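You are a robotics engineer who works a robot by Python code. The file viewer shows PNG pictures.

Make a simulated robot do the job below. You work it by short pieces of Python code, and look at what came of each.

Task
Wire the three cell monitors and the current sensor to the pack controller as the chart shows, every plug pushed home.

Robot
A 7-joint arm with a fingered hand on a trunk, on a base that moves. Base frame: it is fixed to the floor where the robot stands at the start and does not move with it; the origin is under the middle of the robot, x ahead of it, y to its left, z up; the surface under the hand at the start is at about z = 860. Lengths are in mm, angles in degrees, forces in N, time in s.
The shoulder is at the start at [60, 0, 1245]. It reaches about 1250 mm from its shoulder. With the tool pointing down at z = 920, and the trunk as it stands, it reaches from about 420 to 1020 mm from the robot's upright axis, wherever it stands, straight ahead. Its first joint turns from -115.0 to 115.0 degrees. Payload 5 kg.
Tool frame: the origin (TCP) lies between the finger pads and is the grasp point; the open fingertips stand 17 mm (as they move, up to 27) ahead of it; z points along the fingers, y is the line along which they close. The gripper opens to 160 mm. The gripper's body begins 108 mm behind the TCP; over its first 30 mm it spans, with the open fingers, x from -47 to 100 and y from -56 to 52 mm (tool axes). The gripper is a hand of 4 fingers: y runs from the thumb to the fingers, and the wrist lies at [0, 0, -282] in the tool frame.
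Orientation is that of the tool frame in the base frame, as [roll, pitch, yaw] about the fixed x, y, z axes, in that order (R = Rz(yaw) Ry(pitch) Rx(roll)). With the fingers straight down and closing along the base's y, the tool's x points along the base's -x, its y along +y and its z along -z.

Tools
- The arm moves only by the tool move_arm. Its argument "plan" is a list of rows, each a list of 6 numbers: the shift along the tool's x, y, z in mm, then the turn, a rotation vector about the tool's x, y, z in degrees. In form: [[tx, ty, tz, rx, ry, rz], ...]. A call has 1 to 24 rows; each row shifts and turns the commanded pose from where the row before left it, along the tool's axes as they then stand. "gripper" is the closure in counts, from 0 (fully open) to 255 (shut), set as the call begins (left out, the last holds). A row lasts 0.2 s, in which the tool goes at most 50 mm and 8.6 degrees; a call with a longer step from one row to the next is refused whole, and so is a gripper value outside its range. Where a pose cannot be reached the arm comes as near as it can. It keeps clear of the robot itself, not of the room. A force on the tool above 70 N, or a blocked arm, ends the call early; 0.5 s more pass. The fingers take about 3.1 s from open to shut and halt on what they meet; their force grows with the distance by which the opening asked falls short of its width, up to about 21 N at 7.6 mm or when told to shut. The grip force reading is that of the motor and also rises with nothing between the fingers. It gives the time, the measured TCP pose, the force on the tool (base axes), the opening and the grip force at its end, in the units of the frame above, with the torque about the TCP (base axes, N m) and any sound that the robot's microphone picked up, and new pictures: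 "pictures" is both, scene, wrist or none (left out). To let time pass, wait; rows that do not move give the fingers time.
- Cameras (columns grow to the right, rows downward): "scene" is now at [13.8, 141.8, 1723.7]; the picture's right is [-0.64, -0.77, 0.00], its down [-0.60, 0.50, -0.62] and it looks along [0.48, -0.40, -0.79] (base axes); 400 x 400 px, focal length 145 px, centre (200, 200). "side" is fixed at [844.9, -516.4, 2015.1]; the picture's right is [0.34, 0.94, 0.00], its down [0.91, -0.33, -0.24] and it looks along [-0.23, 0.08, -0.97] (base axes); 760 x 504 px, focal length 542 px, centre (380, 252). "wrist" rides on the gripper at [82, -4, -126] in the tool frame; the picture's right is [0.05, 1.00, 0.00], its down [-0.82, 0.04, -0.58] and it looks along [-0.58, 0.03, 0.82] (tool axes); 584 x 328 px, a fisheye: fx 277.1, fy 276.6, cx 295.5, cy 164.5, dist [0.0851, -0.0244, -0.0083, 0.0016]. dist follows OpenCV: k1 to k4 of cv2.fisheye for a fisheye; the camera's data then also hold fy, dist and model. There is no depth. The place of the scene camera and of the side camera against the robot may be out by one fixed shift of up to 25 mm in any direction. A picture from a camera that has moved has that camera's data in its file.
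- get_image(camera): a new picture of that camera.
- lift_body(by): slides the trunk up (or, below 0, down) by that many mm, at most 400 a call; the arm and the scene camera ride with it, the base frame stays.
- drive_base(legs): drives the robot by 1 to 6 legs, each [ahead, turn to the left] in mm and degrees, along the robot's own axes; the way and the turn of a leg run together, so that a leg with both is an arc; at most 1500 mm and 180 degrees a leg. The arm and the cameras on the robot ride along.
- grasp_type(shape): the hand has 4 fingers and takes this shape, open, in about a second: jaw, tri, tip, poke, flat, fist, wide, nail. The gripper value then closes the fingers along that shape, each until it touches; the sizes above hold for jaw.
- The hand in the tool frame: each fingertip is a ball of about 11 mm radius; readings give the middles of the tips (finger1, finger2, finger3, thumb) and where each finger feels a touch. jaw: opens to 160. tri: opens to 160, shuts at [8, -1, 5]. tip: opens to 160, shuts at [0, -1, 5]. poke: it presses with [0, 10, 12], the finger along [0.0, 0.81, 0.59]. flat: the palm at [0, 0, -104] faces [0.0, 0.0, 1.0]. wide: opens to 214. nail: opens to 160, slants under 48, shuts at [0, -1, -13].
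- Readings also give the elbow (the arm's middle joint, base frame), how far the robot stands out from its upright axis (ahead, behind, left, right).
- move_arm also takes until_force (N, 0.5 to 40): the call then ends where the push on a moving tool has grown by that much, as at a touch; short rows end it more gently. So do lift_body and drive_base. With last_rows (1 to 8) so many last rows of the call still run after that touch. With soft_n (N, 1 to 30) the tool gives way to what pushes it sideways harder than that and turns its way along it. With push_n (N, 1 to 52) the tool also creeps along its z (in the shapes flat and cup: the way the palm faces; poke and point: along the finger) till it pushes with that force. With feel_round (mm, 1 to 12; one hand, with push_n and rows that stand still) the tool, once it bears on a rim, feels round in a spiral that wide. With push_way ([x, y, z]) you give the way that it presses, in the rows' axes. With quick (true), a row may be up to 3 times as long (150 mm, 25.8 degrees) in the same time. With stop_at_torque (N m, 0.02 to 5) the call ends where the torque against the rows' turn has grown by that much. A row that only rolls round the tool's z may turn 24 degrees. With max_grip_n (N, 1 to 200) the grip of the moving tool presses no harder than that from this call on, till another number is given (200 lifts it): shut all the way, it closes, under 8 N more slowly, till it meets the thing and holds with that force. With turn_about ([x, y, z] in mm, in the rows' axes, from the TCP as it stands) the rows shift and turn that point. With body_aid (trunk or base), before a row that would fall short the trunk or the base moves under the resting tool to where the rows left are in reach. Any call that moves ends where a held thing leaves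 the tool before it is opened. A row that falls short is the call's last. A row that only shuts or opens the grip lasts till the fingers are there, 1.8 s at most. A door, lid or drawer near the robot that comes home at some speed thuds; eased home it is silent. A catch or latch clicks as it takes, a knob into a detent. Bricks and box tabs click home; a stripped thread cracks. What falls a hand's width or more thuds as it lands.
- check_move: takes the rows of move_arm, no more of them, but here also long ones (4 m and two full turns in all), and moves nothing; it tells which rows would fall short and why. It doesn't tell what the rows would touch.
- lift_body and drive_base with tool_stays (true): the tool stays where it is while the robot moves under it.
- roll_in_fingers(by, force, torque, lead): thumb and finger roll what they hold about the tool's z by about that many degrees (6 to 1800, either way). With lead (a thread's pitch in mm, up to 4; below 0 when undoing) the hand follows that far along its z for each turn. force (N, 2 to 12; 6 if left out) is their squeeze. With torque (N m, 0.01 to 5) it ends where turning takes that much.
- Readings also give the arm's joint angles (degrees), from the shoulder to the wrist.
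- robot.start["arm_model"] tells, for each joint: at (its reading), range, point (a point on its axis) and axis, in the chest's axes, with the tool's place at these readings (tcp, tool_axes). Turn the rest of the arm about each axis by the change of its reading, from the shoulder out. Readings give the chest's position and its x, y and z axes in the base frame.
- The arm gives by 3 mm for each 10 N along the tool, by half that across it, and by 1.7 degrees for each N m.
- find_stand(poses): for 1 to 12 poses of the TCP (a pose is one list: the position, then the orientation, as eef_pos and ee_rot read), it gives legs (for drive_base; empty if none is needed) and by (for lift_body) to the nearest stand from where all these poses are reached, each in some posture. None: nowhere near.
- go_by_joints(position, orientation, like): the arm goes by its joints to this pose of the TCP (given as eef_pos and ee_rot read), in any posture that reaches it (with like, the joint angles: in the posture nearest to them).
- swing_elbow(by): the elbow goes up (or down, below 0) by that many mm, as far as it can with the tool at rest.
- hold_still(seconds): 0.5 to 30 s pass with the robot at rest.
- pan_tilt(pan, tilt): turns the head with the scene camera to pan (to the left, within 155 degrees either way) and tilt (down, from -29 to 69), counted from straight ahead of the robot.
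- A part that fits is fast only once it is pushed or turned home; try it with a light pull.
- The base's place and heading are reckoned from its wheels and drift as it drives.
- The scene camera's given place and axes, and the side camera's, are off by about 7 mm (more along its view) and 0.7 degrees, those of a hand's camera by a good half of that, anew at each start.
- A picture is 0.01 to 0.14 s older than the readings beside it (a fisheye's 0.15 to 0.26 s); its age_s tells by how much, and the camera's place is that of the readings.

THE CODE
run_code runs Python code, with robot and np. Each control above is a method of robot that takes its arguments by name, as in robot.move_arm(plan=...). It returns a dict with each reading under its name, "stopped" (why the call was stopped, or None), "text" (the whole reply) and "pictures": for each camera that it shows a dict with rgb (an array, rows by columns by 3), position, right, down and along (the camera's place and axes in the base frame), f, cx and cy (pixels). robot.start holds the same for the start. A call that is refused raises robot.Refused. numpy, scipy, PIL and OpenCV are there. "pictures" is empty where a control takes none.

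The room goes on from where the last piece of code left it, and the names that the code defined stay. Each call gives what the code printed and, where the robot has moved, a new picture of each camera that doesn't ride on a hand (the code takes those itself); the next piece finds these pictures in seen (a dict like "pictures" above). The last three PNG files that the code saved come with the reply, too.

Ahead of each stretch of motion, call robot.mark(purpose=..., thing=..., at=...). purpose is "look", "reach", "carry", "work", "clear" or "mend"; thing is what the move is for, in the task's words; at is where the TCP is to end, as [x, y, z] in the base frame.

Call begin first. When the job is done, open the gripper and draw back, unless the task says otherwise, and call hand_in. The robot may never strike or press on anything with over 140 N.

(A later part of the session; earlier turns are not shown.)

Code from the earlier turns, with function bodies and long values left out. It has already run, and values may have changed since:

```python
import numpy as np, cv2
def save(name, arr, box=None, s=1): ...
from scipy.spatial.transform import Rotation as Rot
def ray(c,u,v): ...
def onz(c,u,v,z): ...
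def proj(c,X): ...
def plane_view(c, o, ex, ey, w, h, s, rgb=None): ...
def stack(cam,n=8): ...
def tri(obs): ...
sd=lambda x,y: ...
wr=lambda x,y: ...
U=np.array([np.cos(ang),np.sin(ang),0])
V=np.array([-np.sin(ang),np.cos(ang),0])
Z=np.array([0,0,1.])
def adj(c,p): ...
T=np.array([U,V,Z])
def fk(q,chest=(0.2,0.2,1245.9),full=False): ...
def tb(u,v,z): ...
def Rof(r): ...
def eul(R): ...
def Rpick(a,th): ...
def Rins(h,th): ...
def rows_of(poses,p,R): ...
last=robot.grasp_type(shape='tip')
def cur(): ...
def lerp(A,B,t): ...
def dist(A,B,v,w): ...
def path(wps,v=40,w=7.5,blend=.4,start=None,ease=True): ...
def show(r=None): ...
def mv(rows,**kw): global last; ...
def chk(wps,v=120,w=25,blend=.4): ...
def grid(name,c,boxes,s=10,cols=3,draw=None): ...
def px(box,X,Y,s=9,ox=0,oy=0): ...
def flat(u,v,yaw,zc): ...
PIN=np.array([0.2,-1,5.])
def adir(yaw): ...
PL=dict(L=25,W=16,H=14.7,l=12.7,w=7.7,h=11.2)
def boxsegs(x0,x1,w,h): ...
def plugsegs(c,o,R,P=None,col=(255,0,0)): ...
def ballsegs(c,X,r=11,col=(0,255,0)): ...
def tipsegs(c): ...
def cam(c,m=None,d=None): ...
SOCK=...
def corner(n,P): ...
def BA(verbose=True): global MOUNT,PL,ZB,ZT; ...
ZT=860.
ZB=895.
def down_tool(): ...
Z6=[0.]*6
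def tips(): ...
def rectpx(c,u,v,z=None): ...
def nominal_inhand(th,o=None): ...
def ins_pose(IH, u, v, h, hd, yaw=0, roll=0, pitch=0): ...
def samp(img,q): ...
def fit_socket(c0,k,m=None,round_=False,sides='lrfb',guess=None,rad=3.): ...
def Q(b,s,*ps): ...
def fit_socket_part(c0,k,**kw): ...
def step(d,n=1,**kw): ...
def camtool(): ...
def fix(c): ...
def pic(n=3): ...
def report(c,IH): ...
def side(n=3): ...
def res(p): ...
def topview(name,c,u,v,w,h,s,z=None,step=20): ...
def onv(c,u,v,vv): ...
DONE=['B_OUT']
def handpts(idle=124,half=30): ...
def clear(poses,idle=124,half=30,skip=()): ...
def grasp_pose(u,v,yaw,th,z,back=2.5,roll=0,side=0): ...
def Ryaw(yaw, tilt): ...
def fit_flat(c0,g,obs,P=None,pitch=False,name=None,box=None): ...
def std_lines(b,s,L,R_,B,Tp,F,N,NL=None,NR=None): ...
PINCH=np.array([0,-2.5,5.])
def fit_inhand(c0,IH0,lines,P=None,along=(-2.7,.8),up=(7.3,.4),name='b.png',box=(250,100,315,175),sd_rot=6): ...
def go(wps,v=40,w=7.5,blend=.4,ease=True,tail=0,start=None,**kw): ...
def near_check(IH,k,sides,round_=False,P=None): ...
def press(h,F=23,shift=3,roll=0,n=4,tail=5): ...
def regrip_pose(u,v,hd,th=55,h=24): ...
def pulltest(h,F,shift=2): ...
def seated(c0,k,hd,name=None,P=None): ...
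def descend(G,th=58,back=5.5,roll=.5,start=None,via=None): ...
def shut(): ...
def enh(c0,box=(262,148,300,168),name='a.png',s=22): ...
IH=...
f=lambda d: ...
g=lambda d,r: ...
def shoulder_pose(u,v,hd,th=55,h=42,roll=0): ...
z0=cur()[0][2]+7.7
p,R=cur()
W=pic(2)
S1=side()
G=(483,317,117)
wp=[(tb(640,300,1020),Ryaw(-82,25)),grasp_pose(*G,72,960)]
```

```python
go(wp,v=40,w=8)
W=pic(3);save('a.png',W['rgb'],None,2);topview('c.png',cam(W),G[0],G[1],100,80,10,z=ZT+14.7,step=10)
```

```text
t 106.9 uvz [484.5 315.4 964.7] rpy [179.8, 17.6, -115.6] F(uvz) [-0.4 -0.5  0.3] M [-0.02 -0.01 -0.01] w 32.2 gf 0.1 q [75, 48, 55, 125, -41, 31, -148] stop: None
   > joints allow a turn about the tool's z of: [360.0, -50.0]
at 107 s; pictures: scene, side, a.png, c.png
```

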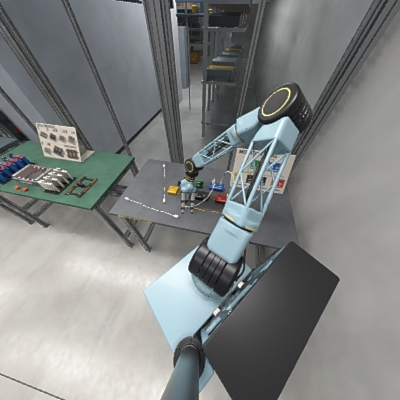

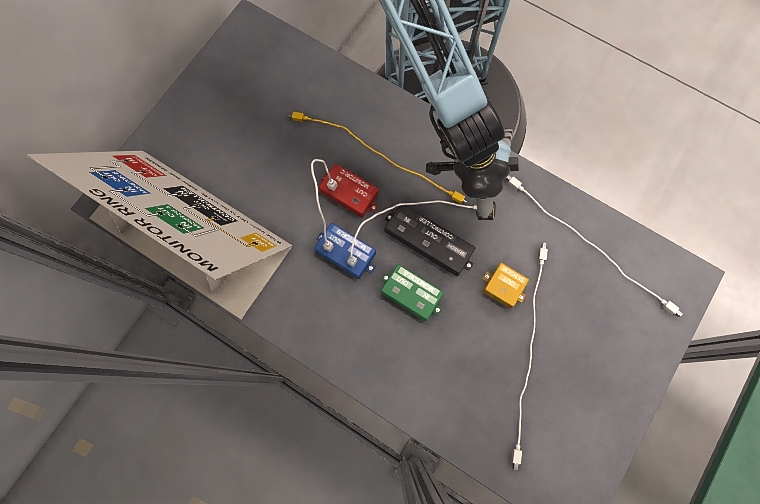

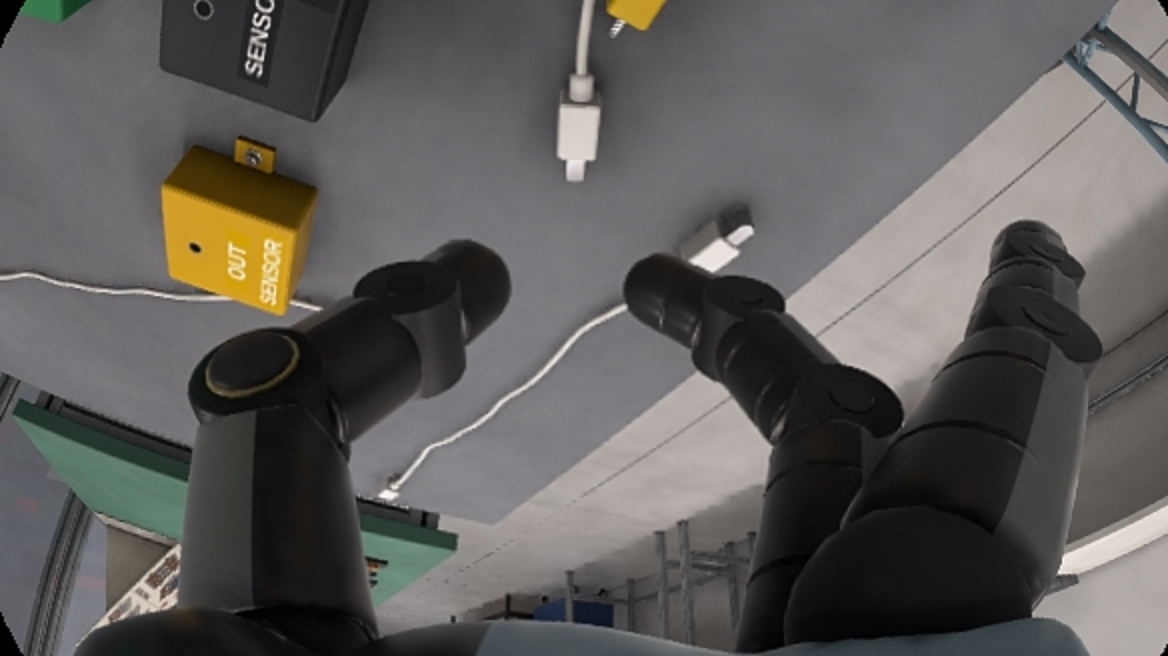

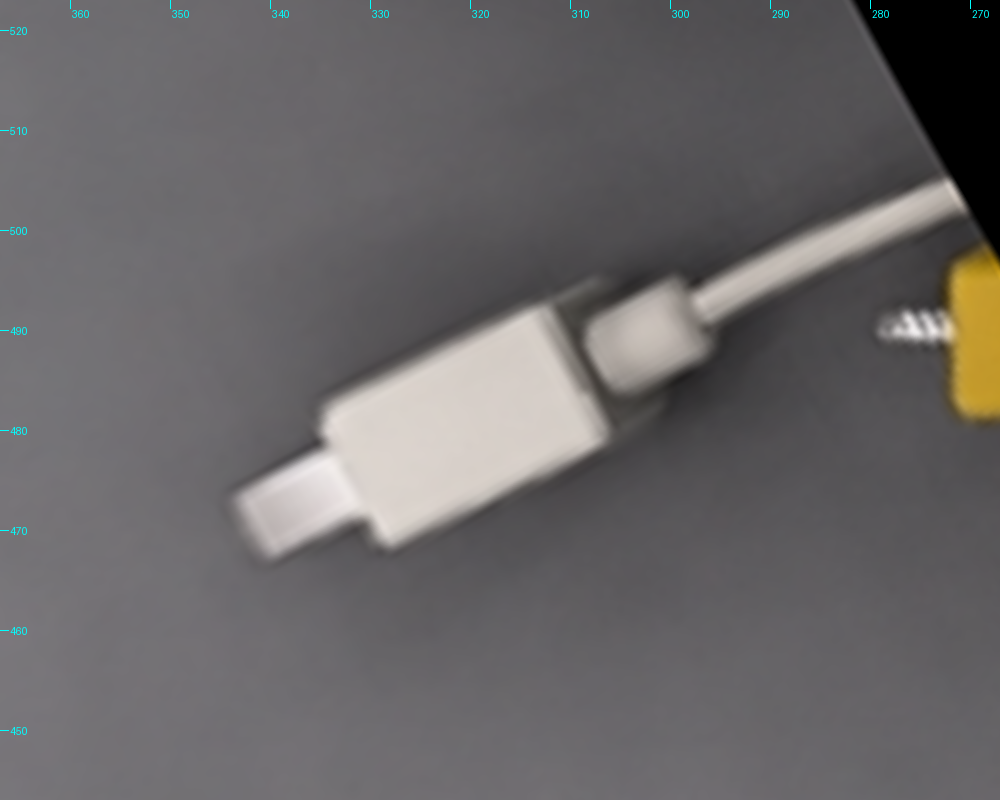

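```python
def gp2(G,th,z,back=5.5,roll=.5,dyaw=0):
    p0=tb(G[0],G[1],z)-adir(G[2])*back;a=adir(G[2]+dyaw);R=Rot.from_rotvec(-a*np.radians(roll)).as_matrix()@Rpick(a,th);return p0-R@PIN,R
def descend(G,th=58,back=5.5,roll=.5,dyaw=0,start=None,via=None,F=5.5,**kw):
    wp=(via or [gp2(G,th+2,900,back,roll,dyaw)])+[gp2(G,th,877,back,roll,dyaw)]
    go(wp,v=25,w=6,start=start,**kw)
    mv([Z6]*3,push_n=F,push_way=down_tool());show();tips()
    W=pic(2);grid('a.png',W,[(215,90,355,175)],s=7);return W
G=(480.5,320.5,115.1)
Wd=descend(G,th=57,dyaw=4,start=W['tcp'],gripper=210)
```

```text
t 108.4 uvz [484.3 310.8 880.1] rpy [-179.5, 32.9, -113.0] F(uvz) [ 1.3 -0.6 -0.2] M [ 0.03  0.01 -0.04] w 28.5 gf 0.0 q [85, 70, 57, 121, -48, 31, -159] stop: None
   > joints allow a turn about the tool's z of: [360.0, -30.0]
t 109.2 uvz [484.  310.5 879.5] rpy [-179.1, 32.9, -113.0] F(uvz) [0.4 0.4 6.5] M [ 0.07 -0.09 -0.04] w 29.4 gf 0.0 q [85, 70, 57, 121, -48, 31, -159] stop: None
   > mean force: [0.07, 0.11, 2.77]
   > touch: [-, [6.0, 22.4, 18.2], -, [7.7, -29.3, 17.8]]
   > joints allow a turn about the tool's z of: [360.0, -30.0]
tips tool [[30.4, 124.6, -14.9], [0.1, 24.1, 6.4], [-30.1, 124.8, -14.8], [-0.1, -25.9, 4.3]] heights [14.3, 14.2, 47.0, 16.7]
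touch [None, [6.0, 22.4, 18.2], None, [7.7, -29.3, 17.8]]
at 109 s; pictures: scene, side, a.png
```

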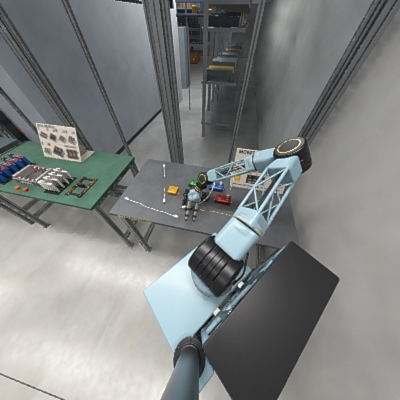

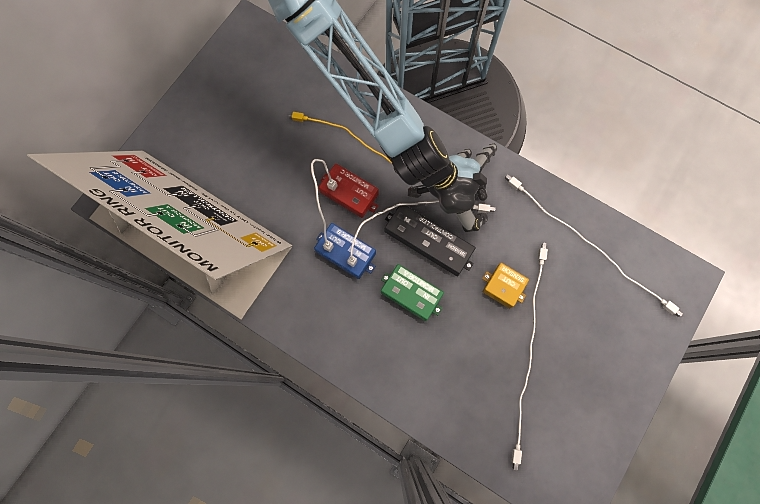

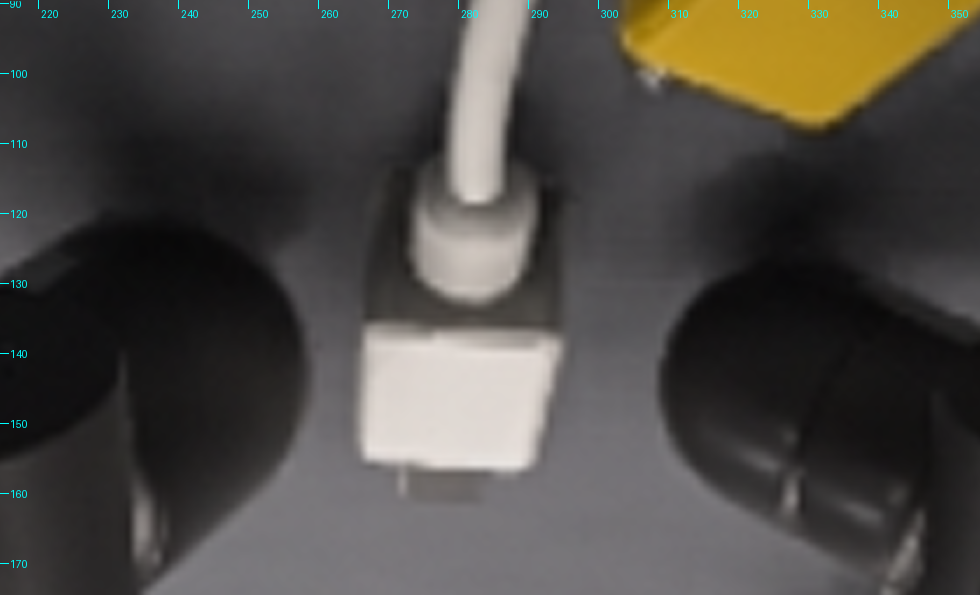

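```python
def shut(F=5):
    mv([Z6]*1,gripper=255,push_n=F,push_way=down_tool());show()
def guess_inhand(th,back=4.5,yaw=-2,roll=-2):
    o,Rp=nominal_inhand(th);Rp=Rp@Rot.from_rotvec(np.radians([roll,0,yaw])).as_matrix();return PINCH+Rp@np.array([back,1,-7.5]),Rp
shut()
p,R=cur();IH=guess_inhand(56,5,-5)
hv=ins_pose(IH,SOCK['A_OUT'][0]+1.5,SOCK['A_OUT'][1]-5,24,-V,roll=2)
robot.mark(purpose='carry',thing='white lead plug to monitor A OUT',at=list(hv[0]))
wp=[(tb(505,305,955),Ryaw(-66,-22)),(tb(630,280,1000),Ryaw(-82,20)),(tb(735,265,980),Ryaw(-90,48)),hv]
go([(p+Z*20,R)],v=10);tips()
if last['width']>9:
    chk(wp,v=60,w=12);clear(path(wp),94,19)
    go(wp,v=30,w=7.5,tail=1);tips()
Wf=pic(3);save('c.png',Wf['rgb'],None,2);grid('b.png',Wf,[(245,100,320,190)],s=11);enh(Wf)
```

```text
t 109.9 uvz [485.  311.7 878.7] rpy [-178.8, 33.2, -112.8] F(uvz) [2.3 0.  6.8] M [ 0.11 -0.2  -0.03] w 18.7 gf 0.1 q [85, 70, 57, 121, -48, 31, -159] stop: None
   > touch: [-, -, -, [7.5, -25.9, 18.7]]
   > joints allow a turn about the tool's z of: [360.0, -30.0]
t 111.3 uvz [483.6 311.4 897.7] rpy [-179.5, 33.3, -113.0] F(uvz) [-0.   0.3 -0.6] M [-0.02 -0.04 -0.01] w 13.0 gf 9.6 q [87, 70, 61, 121, -49, 34, -156] stop: None
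   > touch: [-, [0.5, 6.8, 4.5], -, [-0.5, -9.0, 3.9]]
   > joints allow a turn about the tool's z of: [360.0, -30.0]
tips tool [[29.9, 104.1, 0.6], [-0.2, 14.9, 6.3], [-30.1, 103.4, 1.3], [0.0, -19.5, 3.8]] heights [20.4, 32.8, 52.8, 35.1]
touch [None, [0.5, 6.8, 4.5], None, [-0.5, -9.0, 3.9]]
9 rows: every row is in reach
clearance: {'K': (30, 13, [-30.0, 94.0, 5.0]), 'A': (38, 13, [0.0, -23.0, 7.0]), 'table': (24, 0, [30.0, 94.0, 5.0])}
t 115.1 uvz [748.9 260.8 951.7] rpy [168.2, -55.8, -134.9] F(uvz) [ 0.3  0.6 -1.3] M [ 0.03  0.   -0.04] w 13.6 gf 9.5 q [32, 72, 23, 60, -60, 101, -128] stop: None
   > touch: [-, [0.1, 6.4, 5.1], -, [-0.4, -9.6, 3.8]]
   > joints allow a turn about the tool's z of: [350.0, -40.0]
tips tool [[29.9, 93.5, 4.4], [0.5, 14.1, 5.9], [-30.7, 92.5, 5.1], [-0.2, -19.6, 3.3]] heights [125.2, 90.9, 74.5, 87.9]
touch [None, [0.1, 6.4, 5.1], None, [-0.4, -9.6, 3.8]]
at 115 s; pictures: scene, side, c.png, b.png, a.png
```

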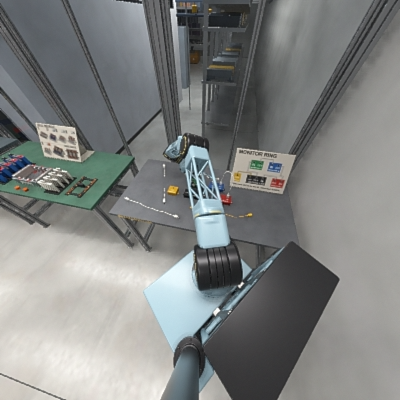

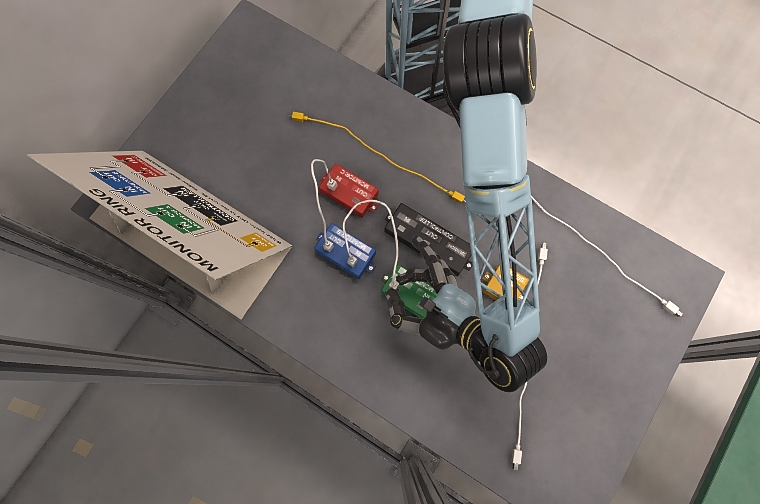

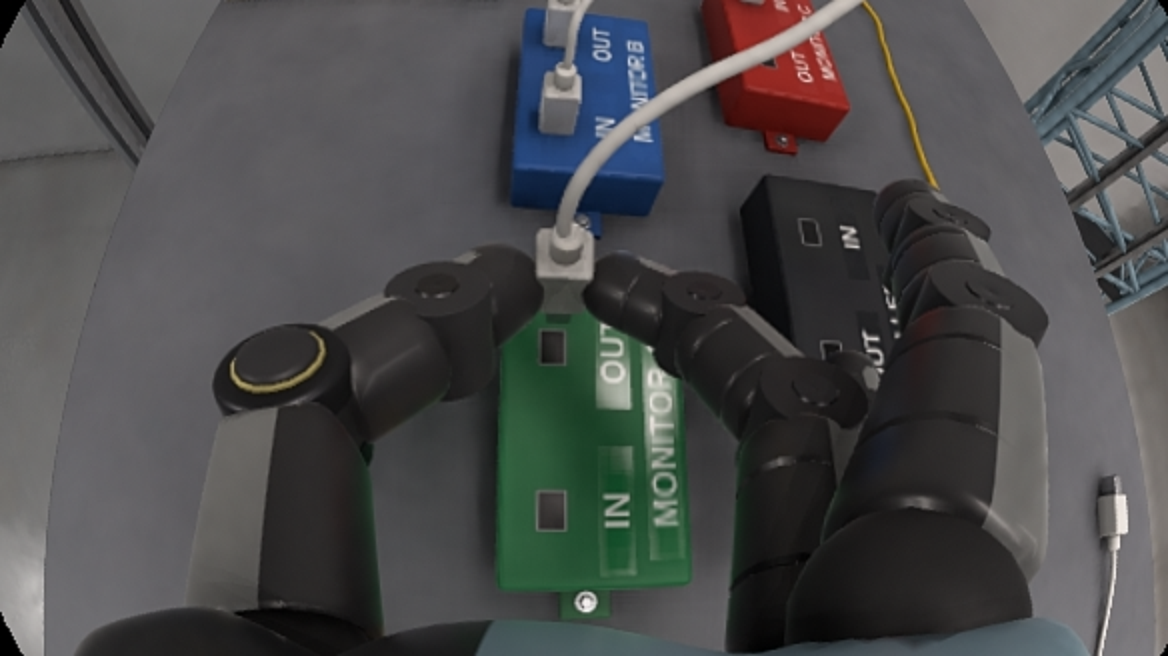

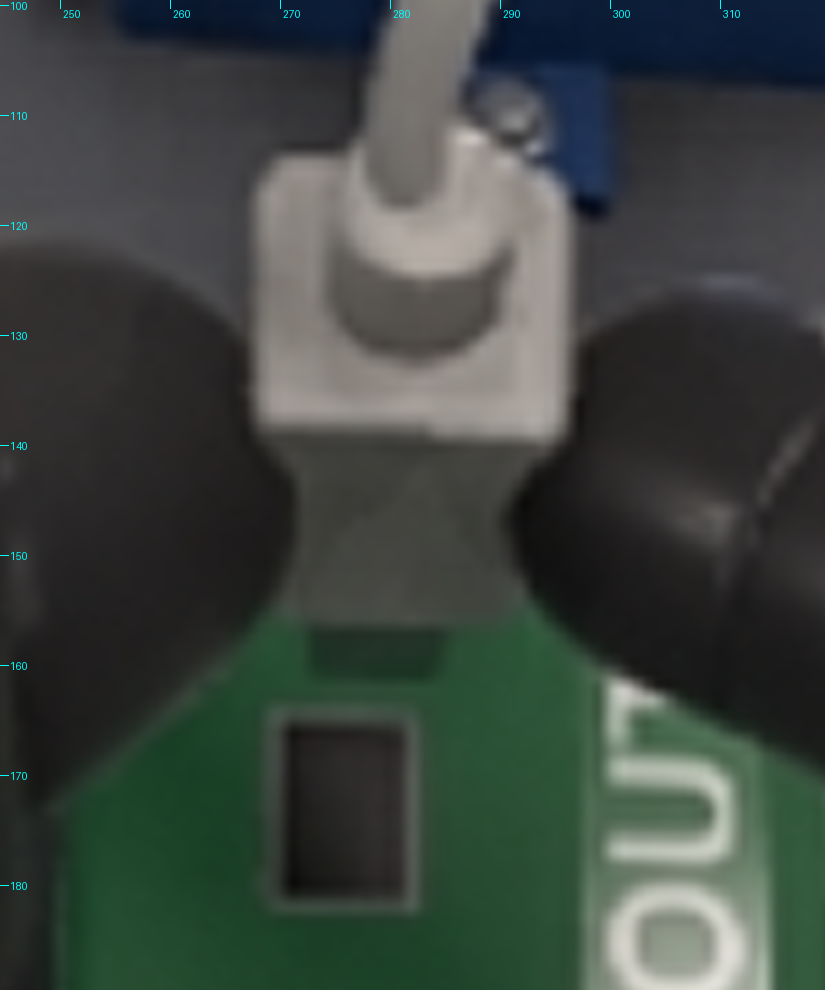

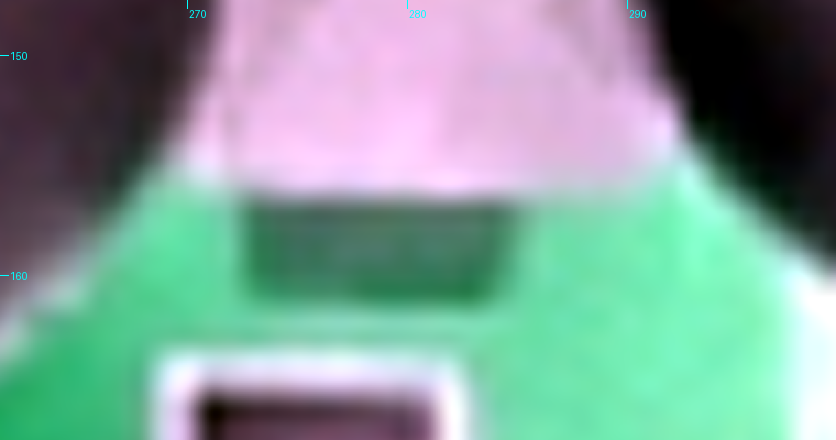

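```python
IH=fit_inhand(Wf,IH,std_lines((245,100),11,[(253,210),(251,400)],[(574,220),(570,410)],[(295,153),(530,166)],[(290,430),(530,441)],[(310,625),(470,630)],[(325,678),(425,681)],[(306,655)],[(442,655)]),along=(-5,.8),up=(7.0,.5),name='c.png')
report(Wf,IH);s=fit_socket(Wf,'A_OUT');s_=fit_socket(Wf,'A_IN');fit_socket(Wf,'K_IN')
for roll in (2,3,4):
    P1=ins_pose(IH,*s[:2],-7.7,-V,roll=roll);p,R=P1
    print(roll,'idle at catch',(T@(p+R@np.array([-30,93.5,5]))-[0,0,ZB]).round(1),'thumb ball',(T@(p+R@np.array([0,-24,9.8]))-[0,0,ZB]).round(1))
```

```text
turn [ 0.3 -0.5  1.3] res [-1.1  0.9  0.9 -0.7  0.8  0.5 -0.6 -0.7 -1.  -0.7  0.2  0.4 -0.9  1. ] theta 56.5 nose tip [-21.5  -3.9  27. ] pinch in plug frame [-4.8 -0.7  6.4]
nose tip [748.9 250.  918.8] height over top 25.2 axis lean (u,v) deg [-2.9  0.3] yaw 0.5
A_OUT [748.38 255.29] score 15.7
A_IN [748.18 315.45] score 22.1
K_IN [628.5  193.05] score 21.2
2 idle at catch [652.7 281.2   6.9] thumb ball [771.2 257.1  17.6]
3 idle at catch [653.  281.2   8.6] thumb ball [771.6 257.1  17.2]
4 idle at catch [653.3 281.2  10.3] thumb ball [772.  257.1  16.8]
at 115 s; pictures: c.png
```

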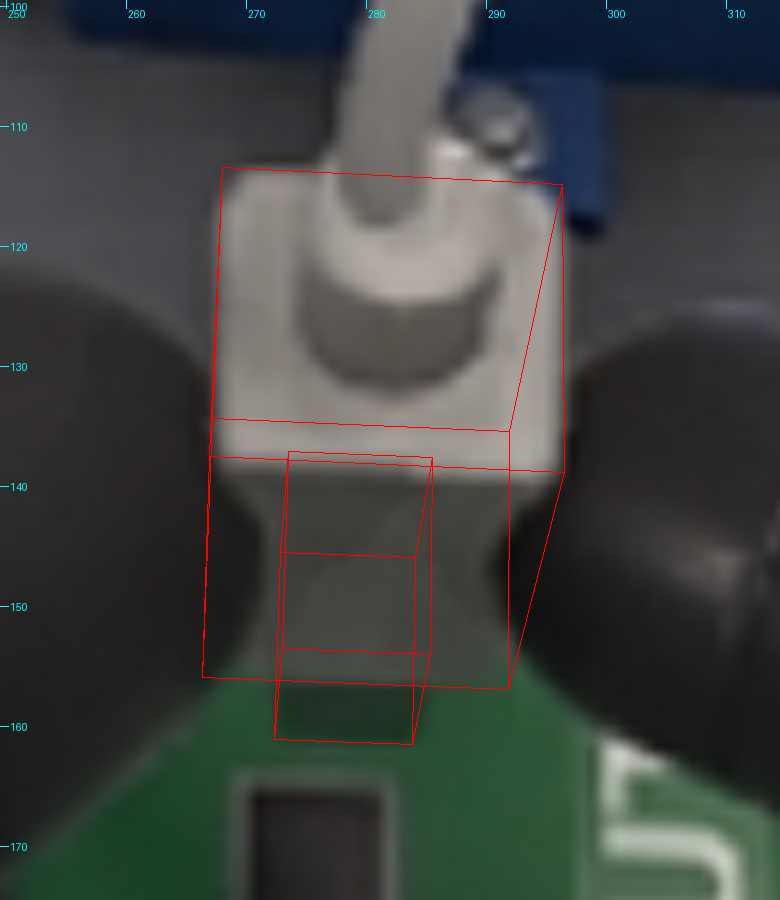

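```python
go([ins_pose(IH,s[0]-.2,s[1],3,-V,roll=4.3)],v=10,w=3,tail=1,start=Wf['tcp']);tips()
Wg,s2=near_check(IH,'A_OUT','lfb')
```

```text
t 116.7 uvz [749.4 265.6 929.5] rpy [165.4, -56.0, -132.1] F(uvz) [-0.2  1.  -0.8] M [ 0.01  0.02 -0.02] w 13.5 gf 9.5 q [32, 75, 24, 57, -61, 102, -129] stop: None
   > touch: [-, [0.4, 6.5, 5.3], -, [-0.6, -10.6, 4.2]]
   > joints allow a turn about the tool's z of: [350.0, -40.0]
tips tool [[29.9, 94.6, 5.3], [0.5, 14.1, 5.9], [-29.5, 94.5, 4.7], [0.5, -20.0, 3.9]] heights [105.2, 69.1, 56.2, 65.4]
touch [None, [0.4, 6.5, 5.3], None, [-0.6, -10.6, 4.2]]
nose tip [748.1 255.2 896.5] height over top 2.8 axis lean (u,v) deg [-4.5 -0.2] yaw 0.0
A_OUT [748.5  255.25] score 6.3
at 117 s; pictures: scene, side, a.png, b.png
```

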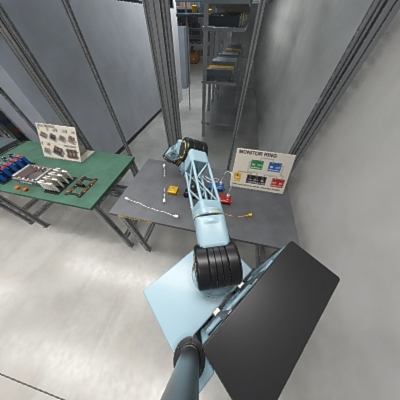

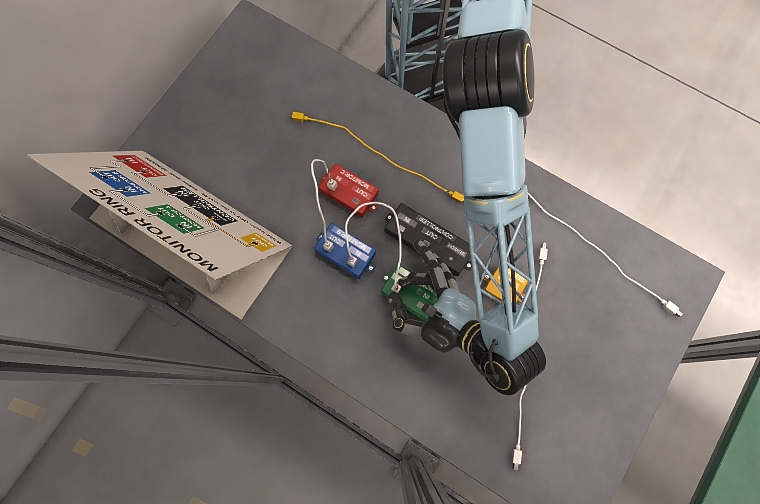

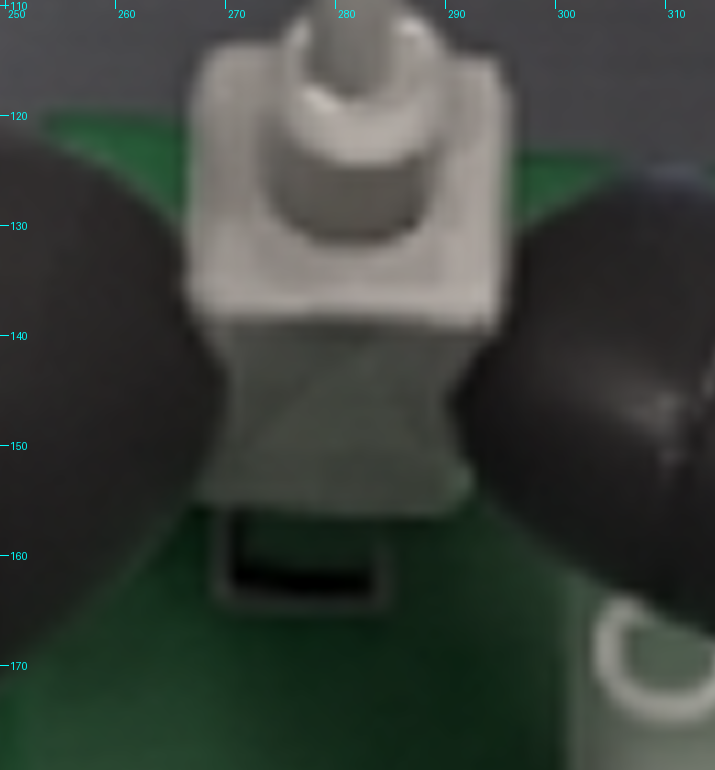

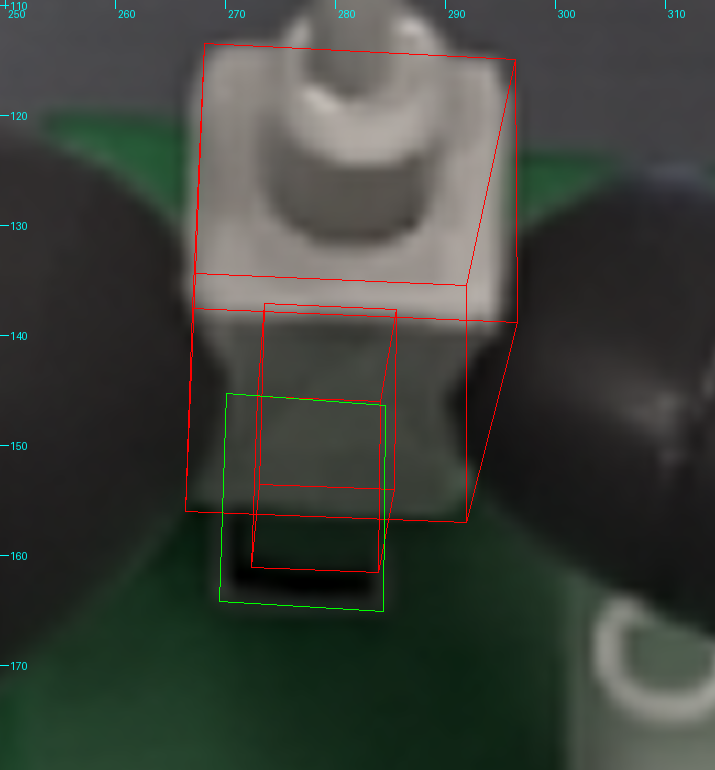

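```python
robot.mark(purpose='work',thing='white lead plug into monitor A OUT',at=list(cur()[0]-Z*11))
def lower(Wg,IH,d=(0,0),F=5,extra=10.5,P=None):
    global z0
    P=P or PL;p,R=Wg['tcp'];h=(p+R@(IH[0]+IH[1][:,0]*(P['L']/2+P['l'])))[2]-ZB;z0=p[2]-h
    R=cur()[1];f=lambda d:[float(x) for x in R.T@d]+[0.,0.,0.]
    n=int(round((h+extra-1)/1.5))
    mv([f(-Z*1+U*d[0]+V*d[1])]+[f(-Z*1.5)]*n,until_force=F);show();print('depth',round(z0-cur()[0][2],1));tips()
    W=pic(2);grid('b.png',W,[(240,95,325,180)],s=10);return W
W=lower(Wg,IH,(-.2,0))
```

```text
t 118.9 uvz [749.5 267.5 920.9] rpy [165.5, -56.0, -132.1] F(uvz) [ 0.6 -1.1 -2.2] M [0.01 0.01 0.03] w 13.0 gf 20.7 q [32, 76, 24, 57, -61, 101, -129] stop: stopped in row 9: the force on the tool changed by as much as was asked; the commanded pose now lies on the row's line, as far along as the tool got
   > touch: [-, [-0.4, 6.8, 4.6], -, [-0.6, -9.0, 4.5]]
   > joints allow a turn about the tool's z of: [350.0, -40.0]
   > stopped in row 9: the force on the tool changed by as much as was asked; the commanded pose now lies on the row's line, as far along as the tool got
depth 5.7
tips tool [[30.3, 94.8, 4.1], [0.1, 14.6, 4.6], [-29.5, 94.5, 4.7], [0.2, -18.8, 3.5]] heights [97.5, 60.9, 47.5, 56.9]
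touch [None, [-0.4, 6.8, 4.6], None, [-0.6, -9.0, 4.5]]
at 119 s; pictures: scene, side, b.png
```

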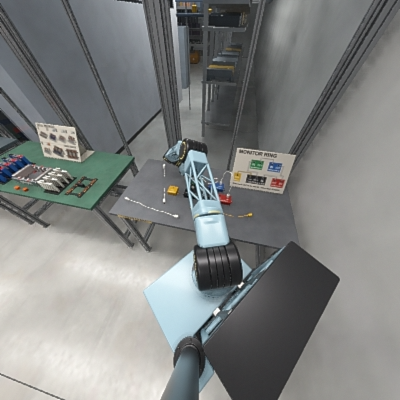

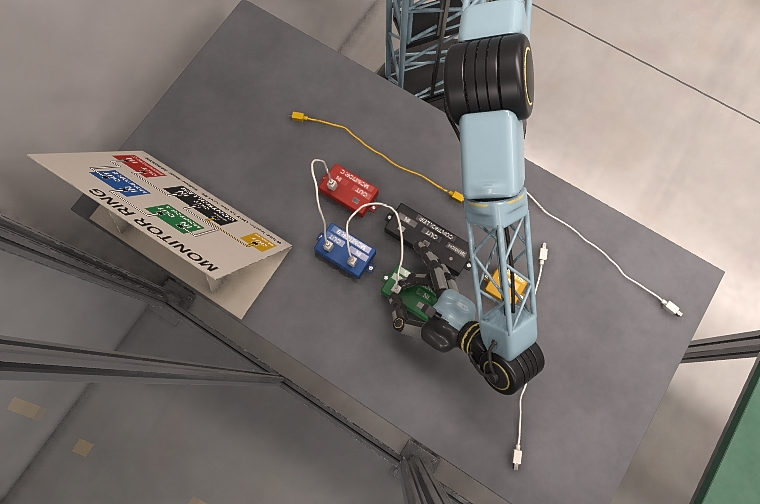

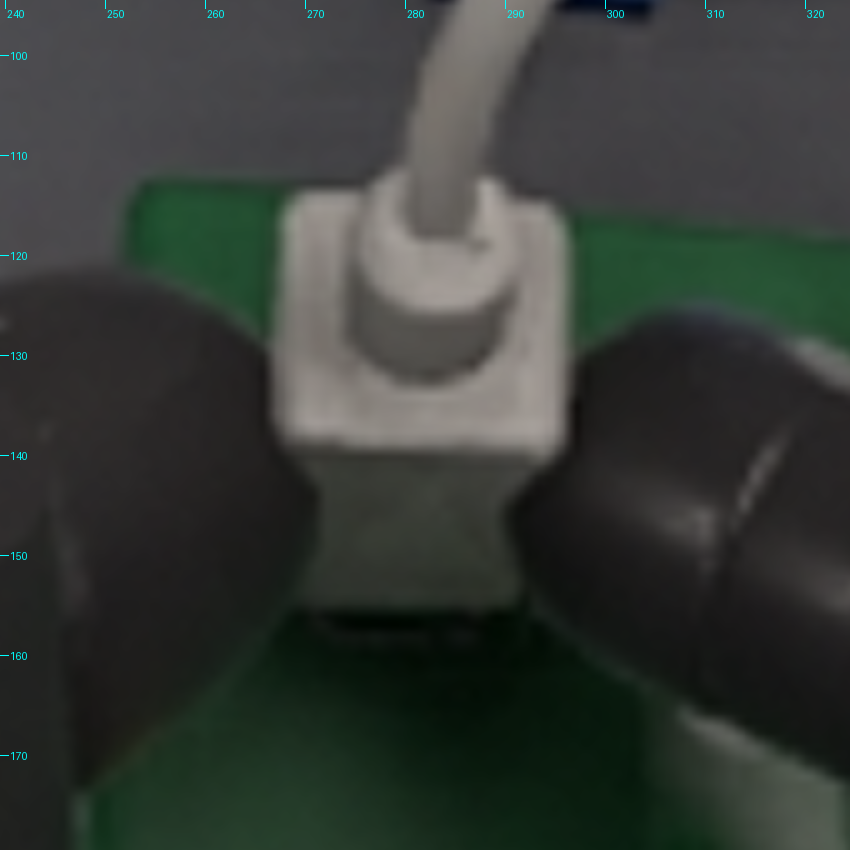

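```python
def shoulder_push(u,v,hd,W,roll=4,th=55,F=22,h=41.5,pitch=0):
    global z0
    mv([Z6],gripper=220)
    p,R=W['tcp'];go([(p+Z*13,R),shoulder_pose(u,v,hd,th=th,h=h,roll=roll)],v=8,w=3,start=W['tcp'])
    mv([Z6],gripper=250);show();tips()
    Wx=pic(1);grid('a.png',Wx,[(240,105,325,190)],s=10)
    z0=cur()[0][2]
    press(hd,F=F,shift=1.5,n=3,tail=4)
    Wx=pic(2);grid('b.png',Wx,[(240,105,325,190)],s=10);return Wx
W=shoulder_push(748.7,255.6,-V,W)
```

```text
t 121.7 uvz [747.7 260.6 939.6] rpy [172.8, -54.6, -136.5] F(uvz) [-0.   0.1 -0.1] M [ 0.01  0.02 -0.02] w 22.3 gf 0.1 q [33, 71, 24, 64, -61, 97, -124] stop: None
   > joints allow a turn about the tool's z of: [350.0, -50.0]
t 123.0 uvz [747.8 260.8 939.5] rpy [172.7, -54.6, -136.5] F(uvz) [ 0.5  0.6 -0.5] M [-0.02 -0.05  0.  ] w 5.9 gf 4.0 q [33, 71, 24, 64, -61, 97, -124] stop: None
   > mean force: [0.04, -0.1, 0.05]
   > touch: [-, [-0.1, 5.5, 7.5], -, [-2.5, -6.3, 8.1]]
   > joints allow a turn about the tool's z of: [350.0, -50.0]
tips tool [[29.6, 114.1, -5.7], [0.1, 13.1, 6.4], [-30.5, 114.1, -6.8], [-0.7, -15.1, 4.7]] heights [115.7, 77.3, 67.3, 75.5]
touch [None, [-0.1, 5.5, 7.5], None, [-2.5, -6.3, 8.1]]
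t 124.9 uvz [749.1 259.2 929. ] rpy [173.7, -54.8, -137.5] F(uvz) [ 4.1 -1.2 20.8] M [-0.06 -0.17 -0.01] w 7.6 gf 11.3 q [33, 72, 23, 63, -62, 96, -124] stop: None
   > mean force: [1.43, -2.61, 15.67]
   > touch: [-, [-0.5, 5.0, 5.5], -, [-5.0, -6.8, 7.4]]
   > joints allow a turn about the tool's z of: [350.0, -50.0]
   > heard: snap
tips tool [[29.7, 95.0, 3.7], [0.1, 13.1, 6.4], [-29.8, 96.0, 3.7], [0.3, -13.9, 2.6]] heights [97.6, 66.6, 49.0, 67.3]
touch [None, [-0.5, 5.0, 5.5], None, [-5.0, -6.8, 7.4]]
depth 10.5
at 125 s; pictures: scene, side, a.png, b.png
```

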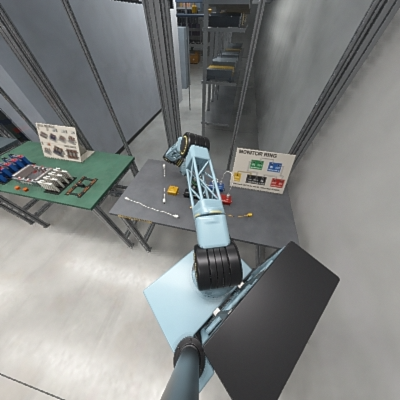

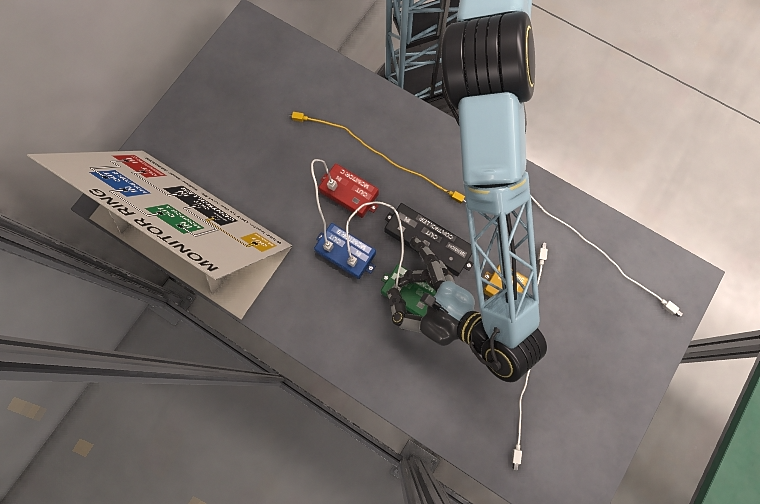

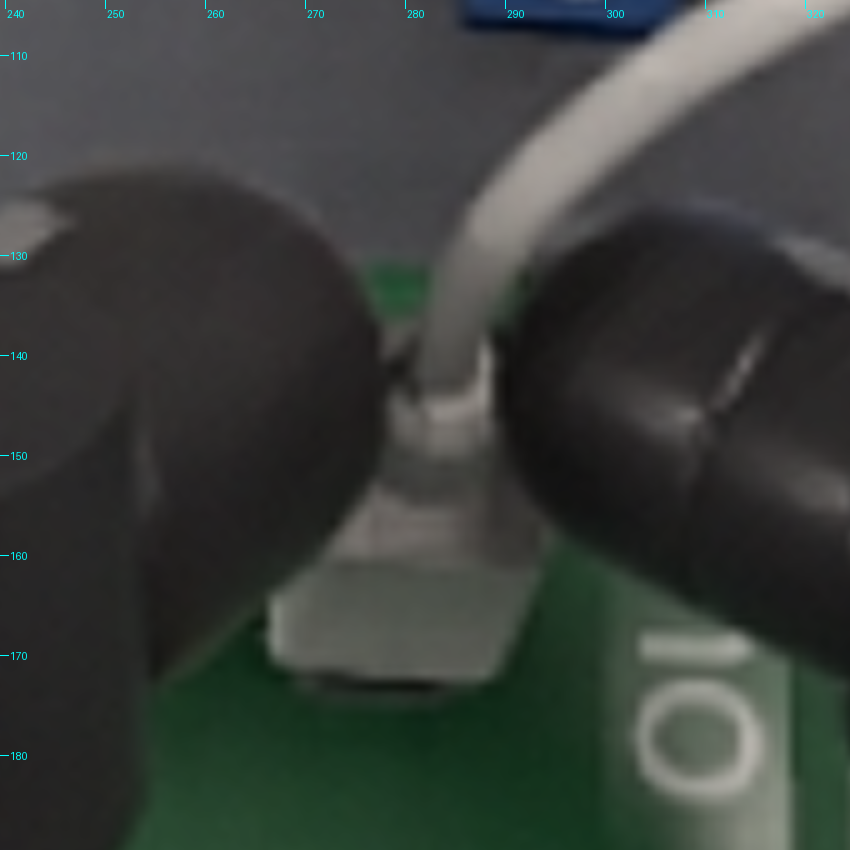

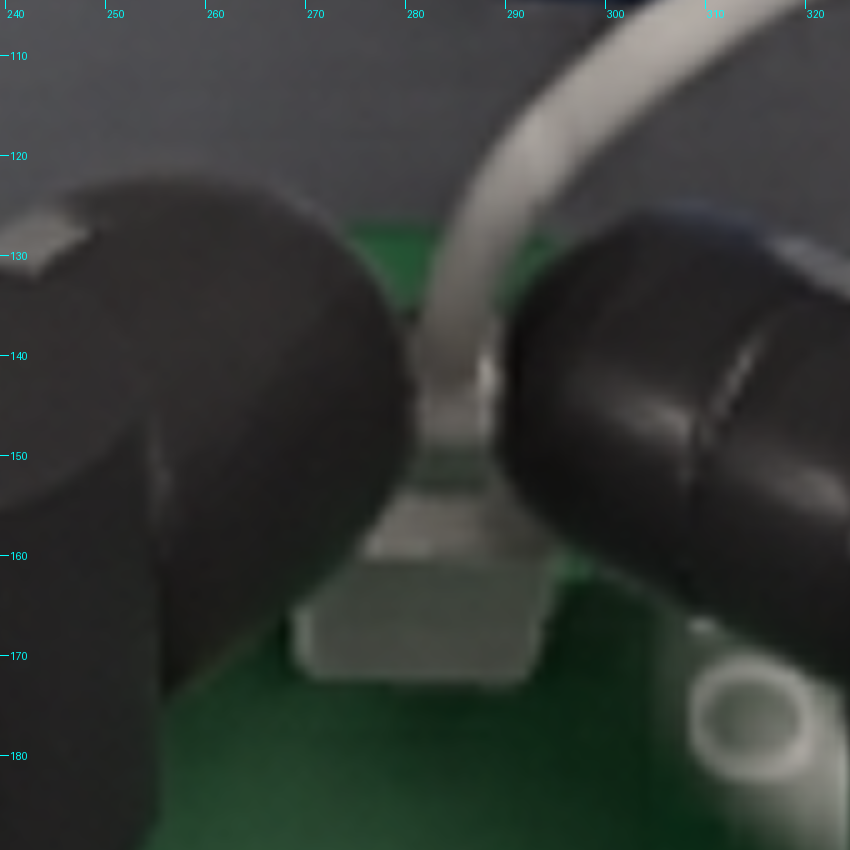

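```python
pulltest(-V,21,shift=1.5);DONE.append('A_OUT')
p,R=cur()
robot.mark(purpose='clear',thing='white lead plug in monitor A OUT',at=list(p+V*65+Z*45))
mv([Z6],gripper=210)
go([(p+V*65+Z*45,R)],v=25)
W=pic(2);grid('b.png',W,[(250,70,320,140)],s=11,draw=seated(W,'A_OUT',-V));save('a.png',W['rgb'],None,2)
G=(393.1,347.2,-100)
wp=[(tb(680,420,1040),Ryaw(-125,25)),(tb(540,420,1040),Ryaw(-200,0)),grasp_pose(*G,72,960)]
ps=chk(wp+[grasp_pose(*G,58,875)],v=50,w=12,blend=.2);clear(path(wp))
IHn=guess_inhand(57,6,-1)
wp2=[(tb(395,320,935),Ryaw(-275,-28)),(tb(420,210,985),Ryaw(-220,-5)),(tb(480,110,1000),Ryaw(-150,15)),(tb(590,80,985),Ryaw(-100,45)),ins_pose(IHn,*SOCK['C_OUT'],24,-V)]
ps=chk(wp+[grasp_pose(*G,58,875)]+wp2,v=50,w=12,blend=.2);clear(path(wp2,start=grasp_pose(*G,58,895)),94,19);clear([ins_pose(IHn,*SOCK['C_OUT'],-12.6,-V)],94,19)
```

```text
t 126.7 uvz [746.6 260.2 932. ] rpy [172.8, -54.5, -136.5] F(uvz) [ 0.5 -0.8  0.5] M [-0.02  0.01  0.02] w 5.7 gf 3.3 q [33, 72, 23, 64, -61, 96, -124] stop: None
   > mean force: [-0.11, -1.57, -0.17]
   > touch: [-, [0.2, 3.8, 6.9], -, [-2.1, -6.2, 8.1]]
   > joints allow a turn about the tool's z of: [350.0, -50.0]
rose 3.0
t 129.3 uvz [748.2 326.  978.9] rpy [172.6, -54.5, -136.4] F(uvz) [-0.1 -0.3 -0.4] M [ 0.   -0.03 -0.02] w 28.4 gf 0.1 q [28, 72, 24, 56, -59, 103, -128] stop: None
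   > joints allow a turn about the tool's z of: [350.0, -50.0]
19 rows: every row is in reach
clearance: {}
22 rows: every row is in reach
clearance: {'C': (41, 28, [0.0, -23.0, 7.0]), 'table': (23, 0, [30.0, 94.0, 5.0])}
clearance: {'K': (29, 0, [-30.0, 76.0, -64.0]), 'C': (5, 0, [0.0, -23.0, 7.0]), 'B': (28, 0, [0.0, -44.0, -20.0]), 'B_IN': (42, 0, [0.0, -59.0, -60.0]), 'table': (17, 0, [-30.0, 94.0, 5.0])}
at 129 s; pictures: scene, side, b.png, a.png
```

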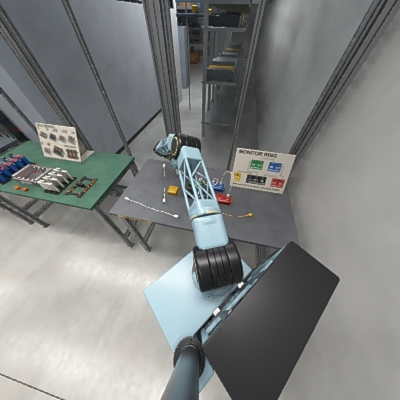

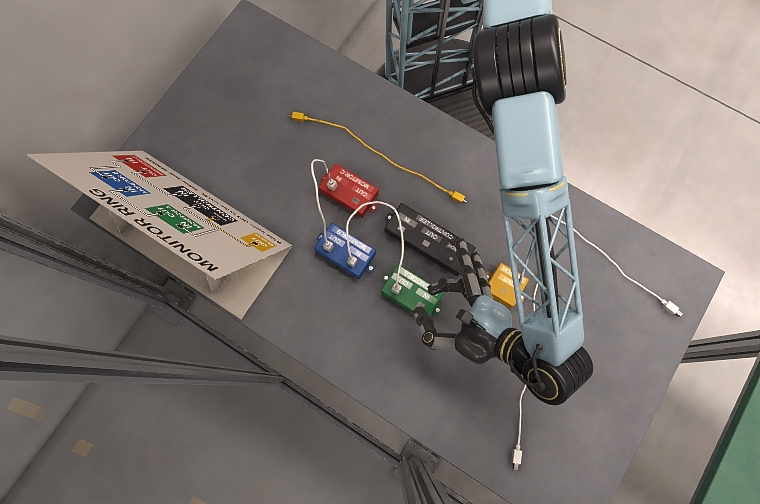

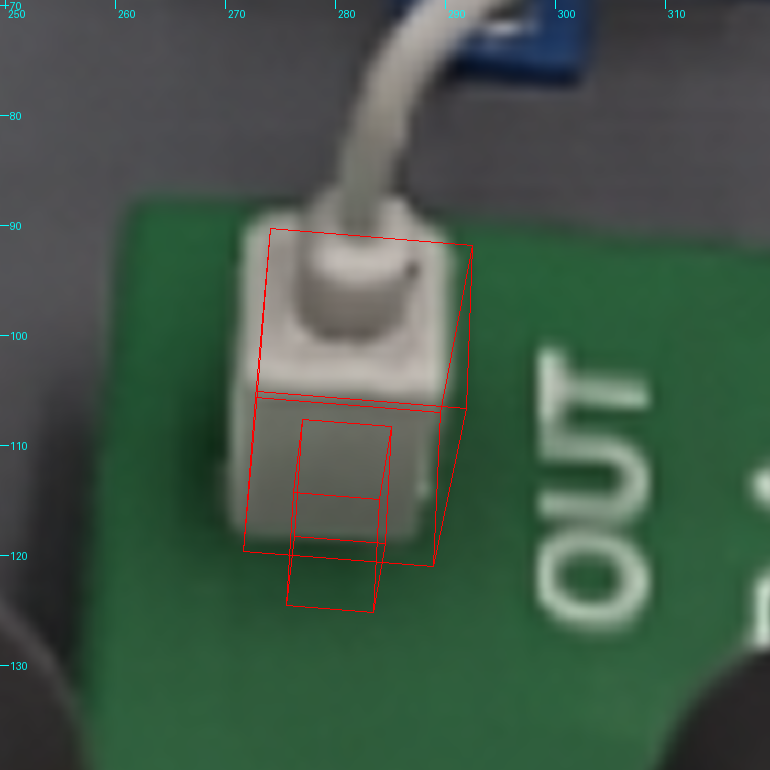

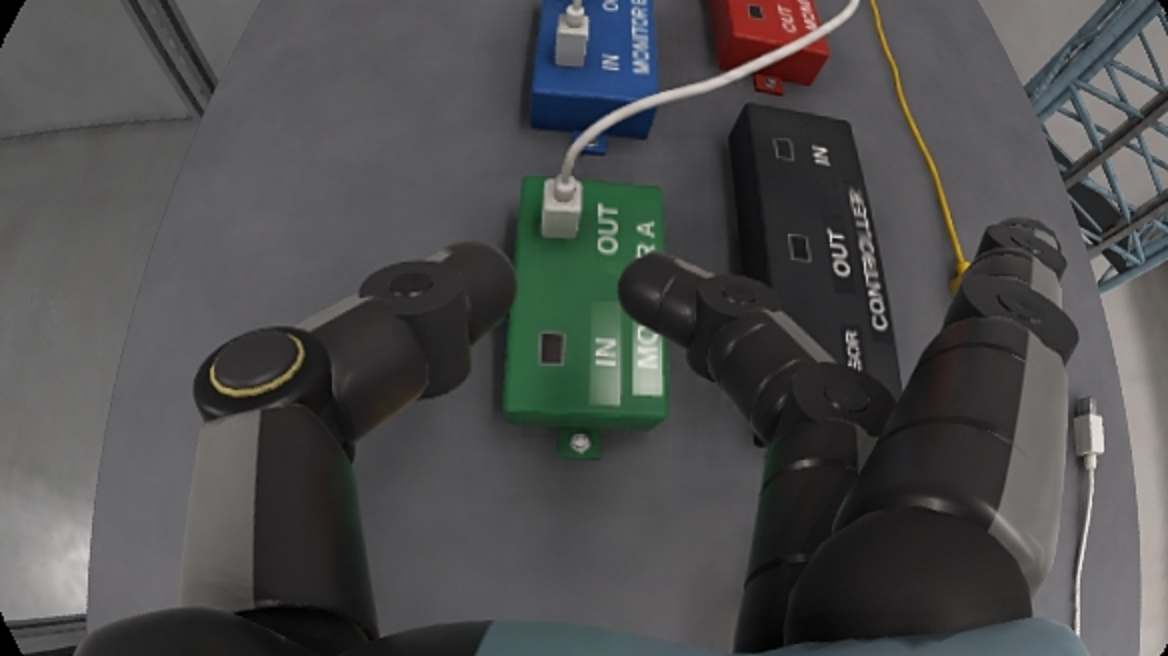

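```python
SOCK['A_OUT']=(748.5,255.3);SOCK['A_IN']=(748.4,315.4);SOCK['K_IN']=(628.4,192.9);SOCK['K_OUT']=(628.3,254.8);SOCK['K_S']=(628.3,316.7)
S1=side();c=cam(W)
from scipy.interpolate import splprep,splev
def curve(P,n=200):
    t,_=splprep(np.array(P,float).T,s=0,k=min(3,len(P)-1));return np.array(splev(np.linspace(0,1,n),t)).T
sc=curve([(397,285),(400,260),(402,235),(398,220),(390,208),(372,201),(357,206),(349,218),(348,235),(352,258)])
for q in [(570,165),(590,132),(630,110),(700,86),(780,55),(830,28),(856,2)]:
    best=min(((np.abs(np.array(tri([(c,*wr(*q)),(S1,*s_)])[1])).sum(),i) for i,s_ in enumerate(sc[:130])))
    print((T@tri([(c,*wr(*q)),(S1,*sc[best[1]])])[0]).round(),round(best[0],1))
grid('a.png',S1,[(300,145,440,305)],s=6)
grid('b.png',seen['scene'],[(195,160,255,215)],s=14)
```

```text
[747. 256. 944.] 0.4
[742. 252. 960.] 0.6
[728. 246. 967.] 0.4
[703. 235. 973.] 0.6
[611. 100. 884.] 0.4
[619. 150. 950.] 0.1
[633. 178. 988.] 5.0
at 129 s; pictures: a.png, b.png
```

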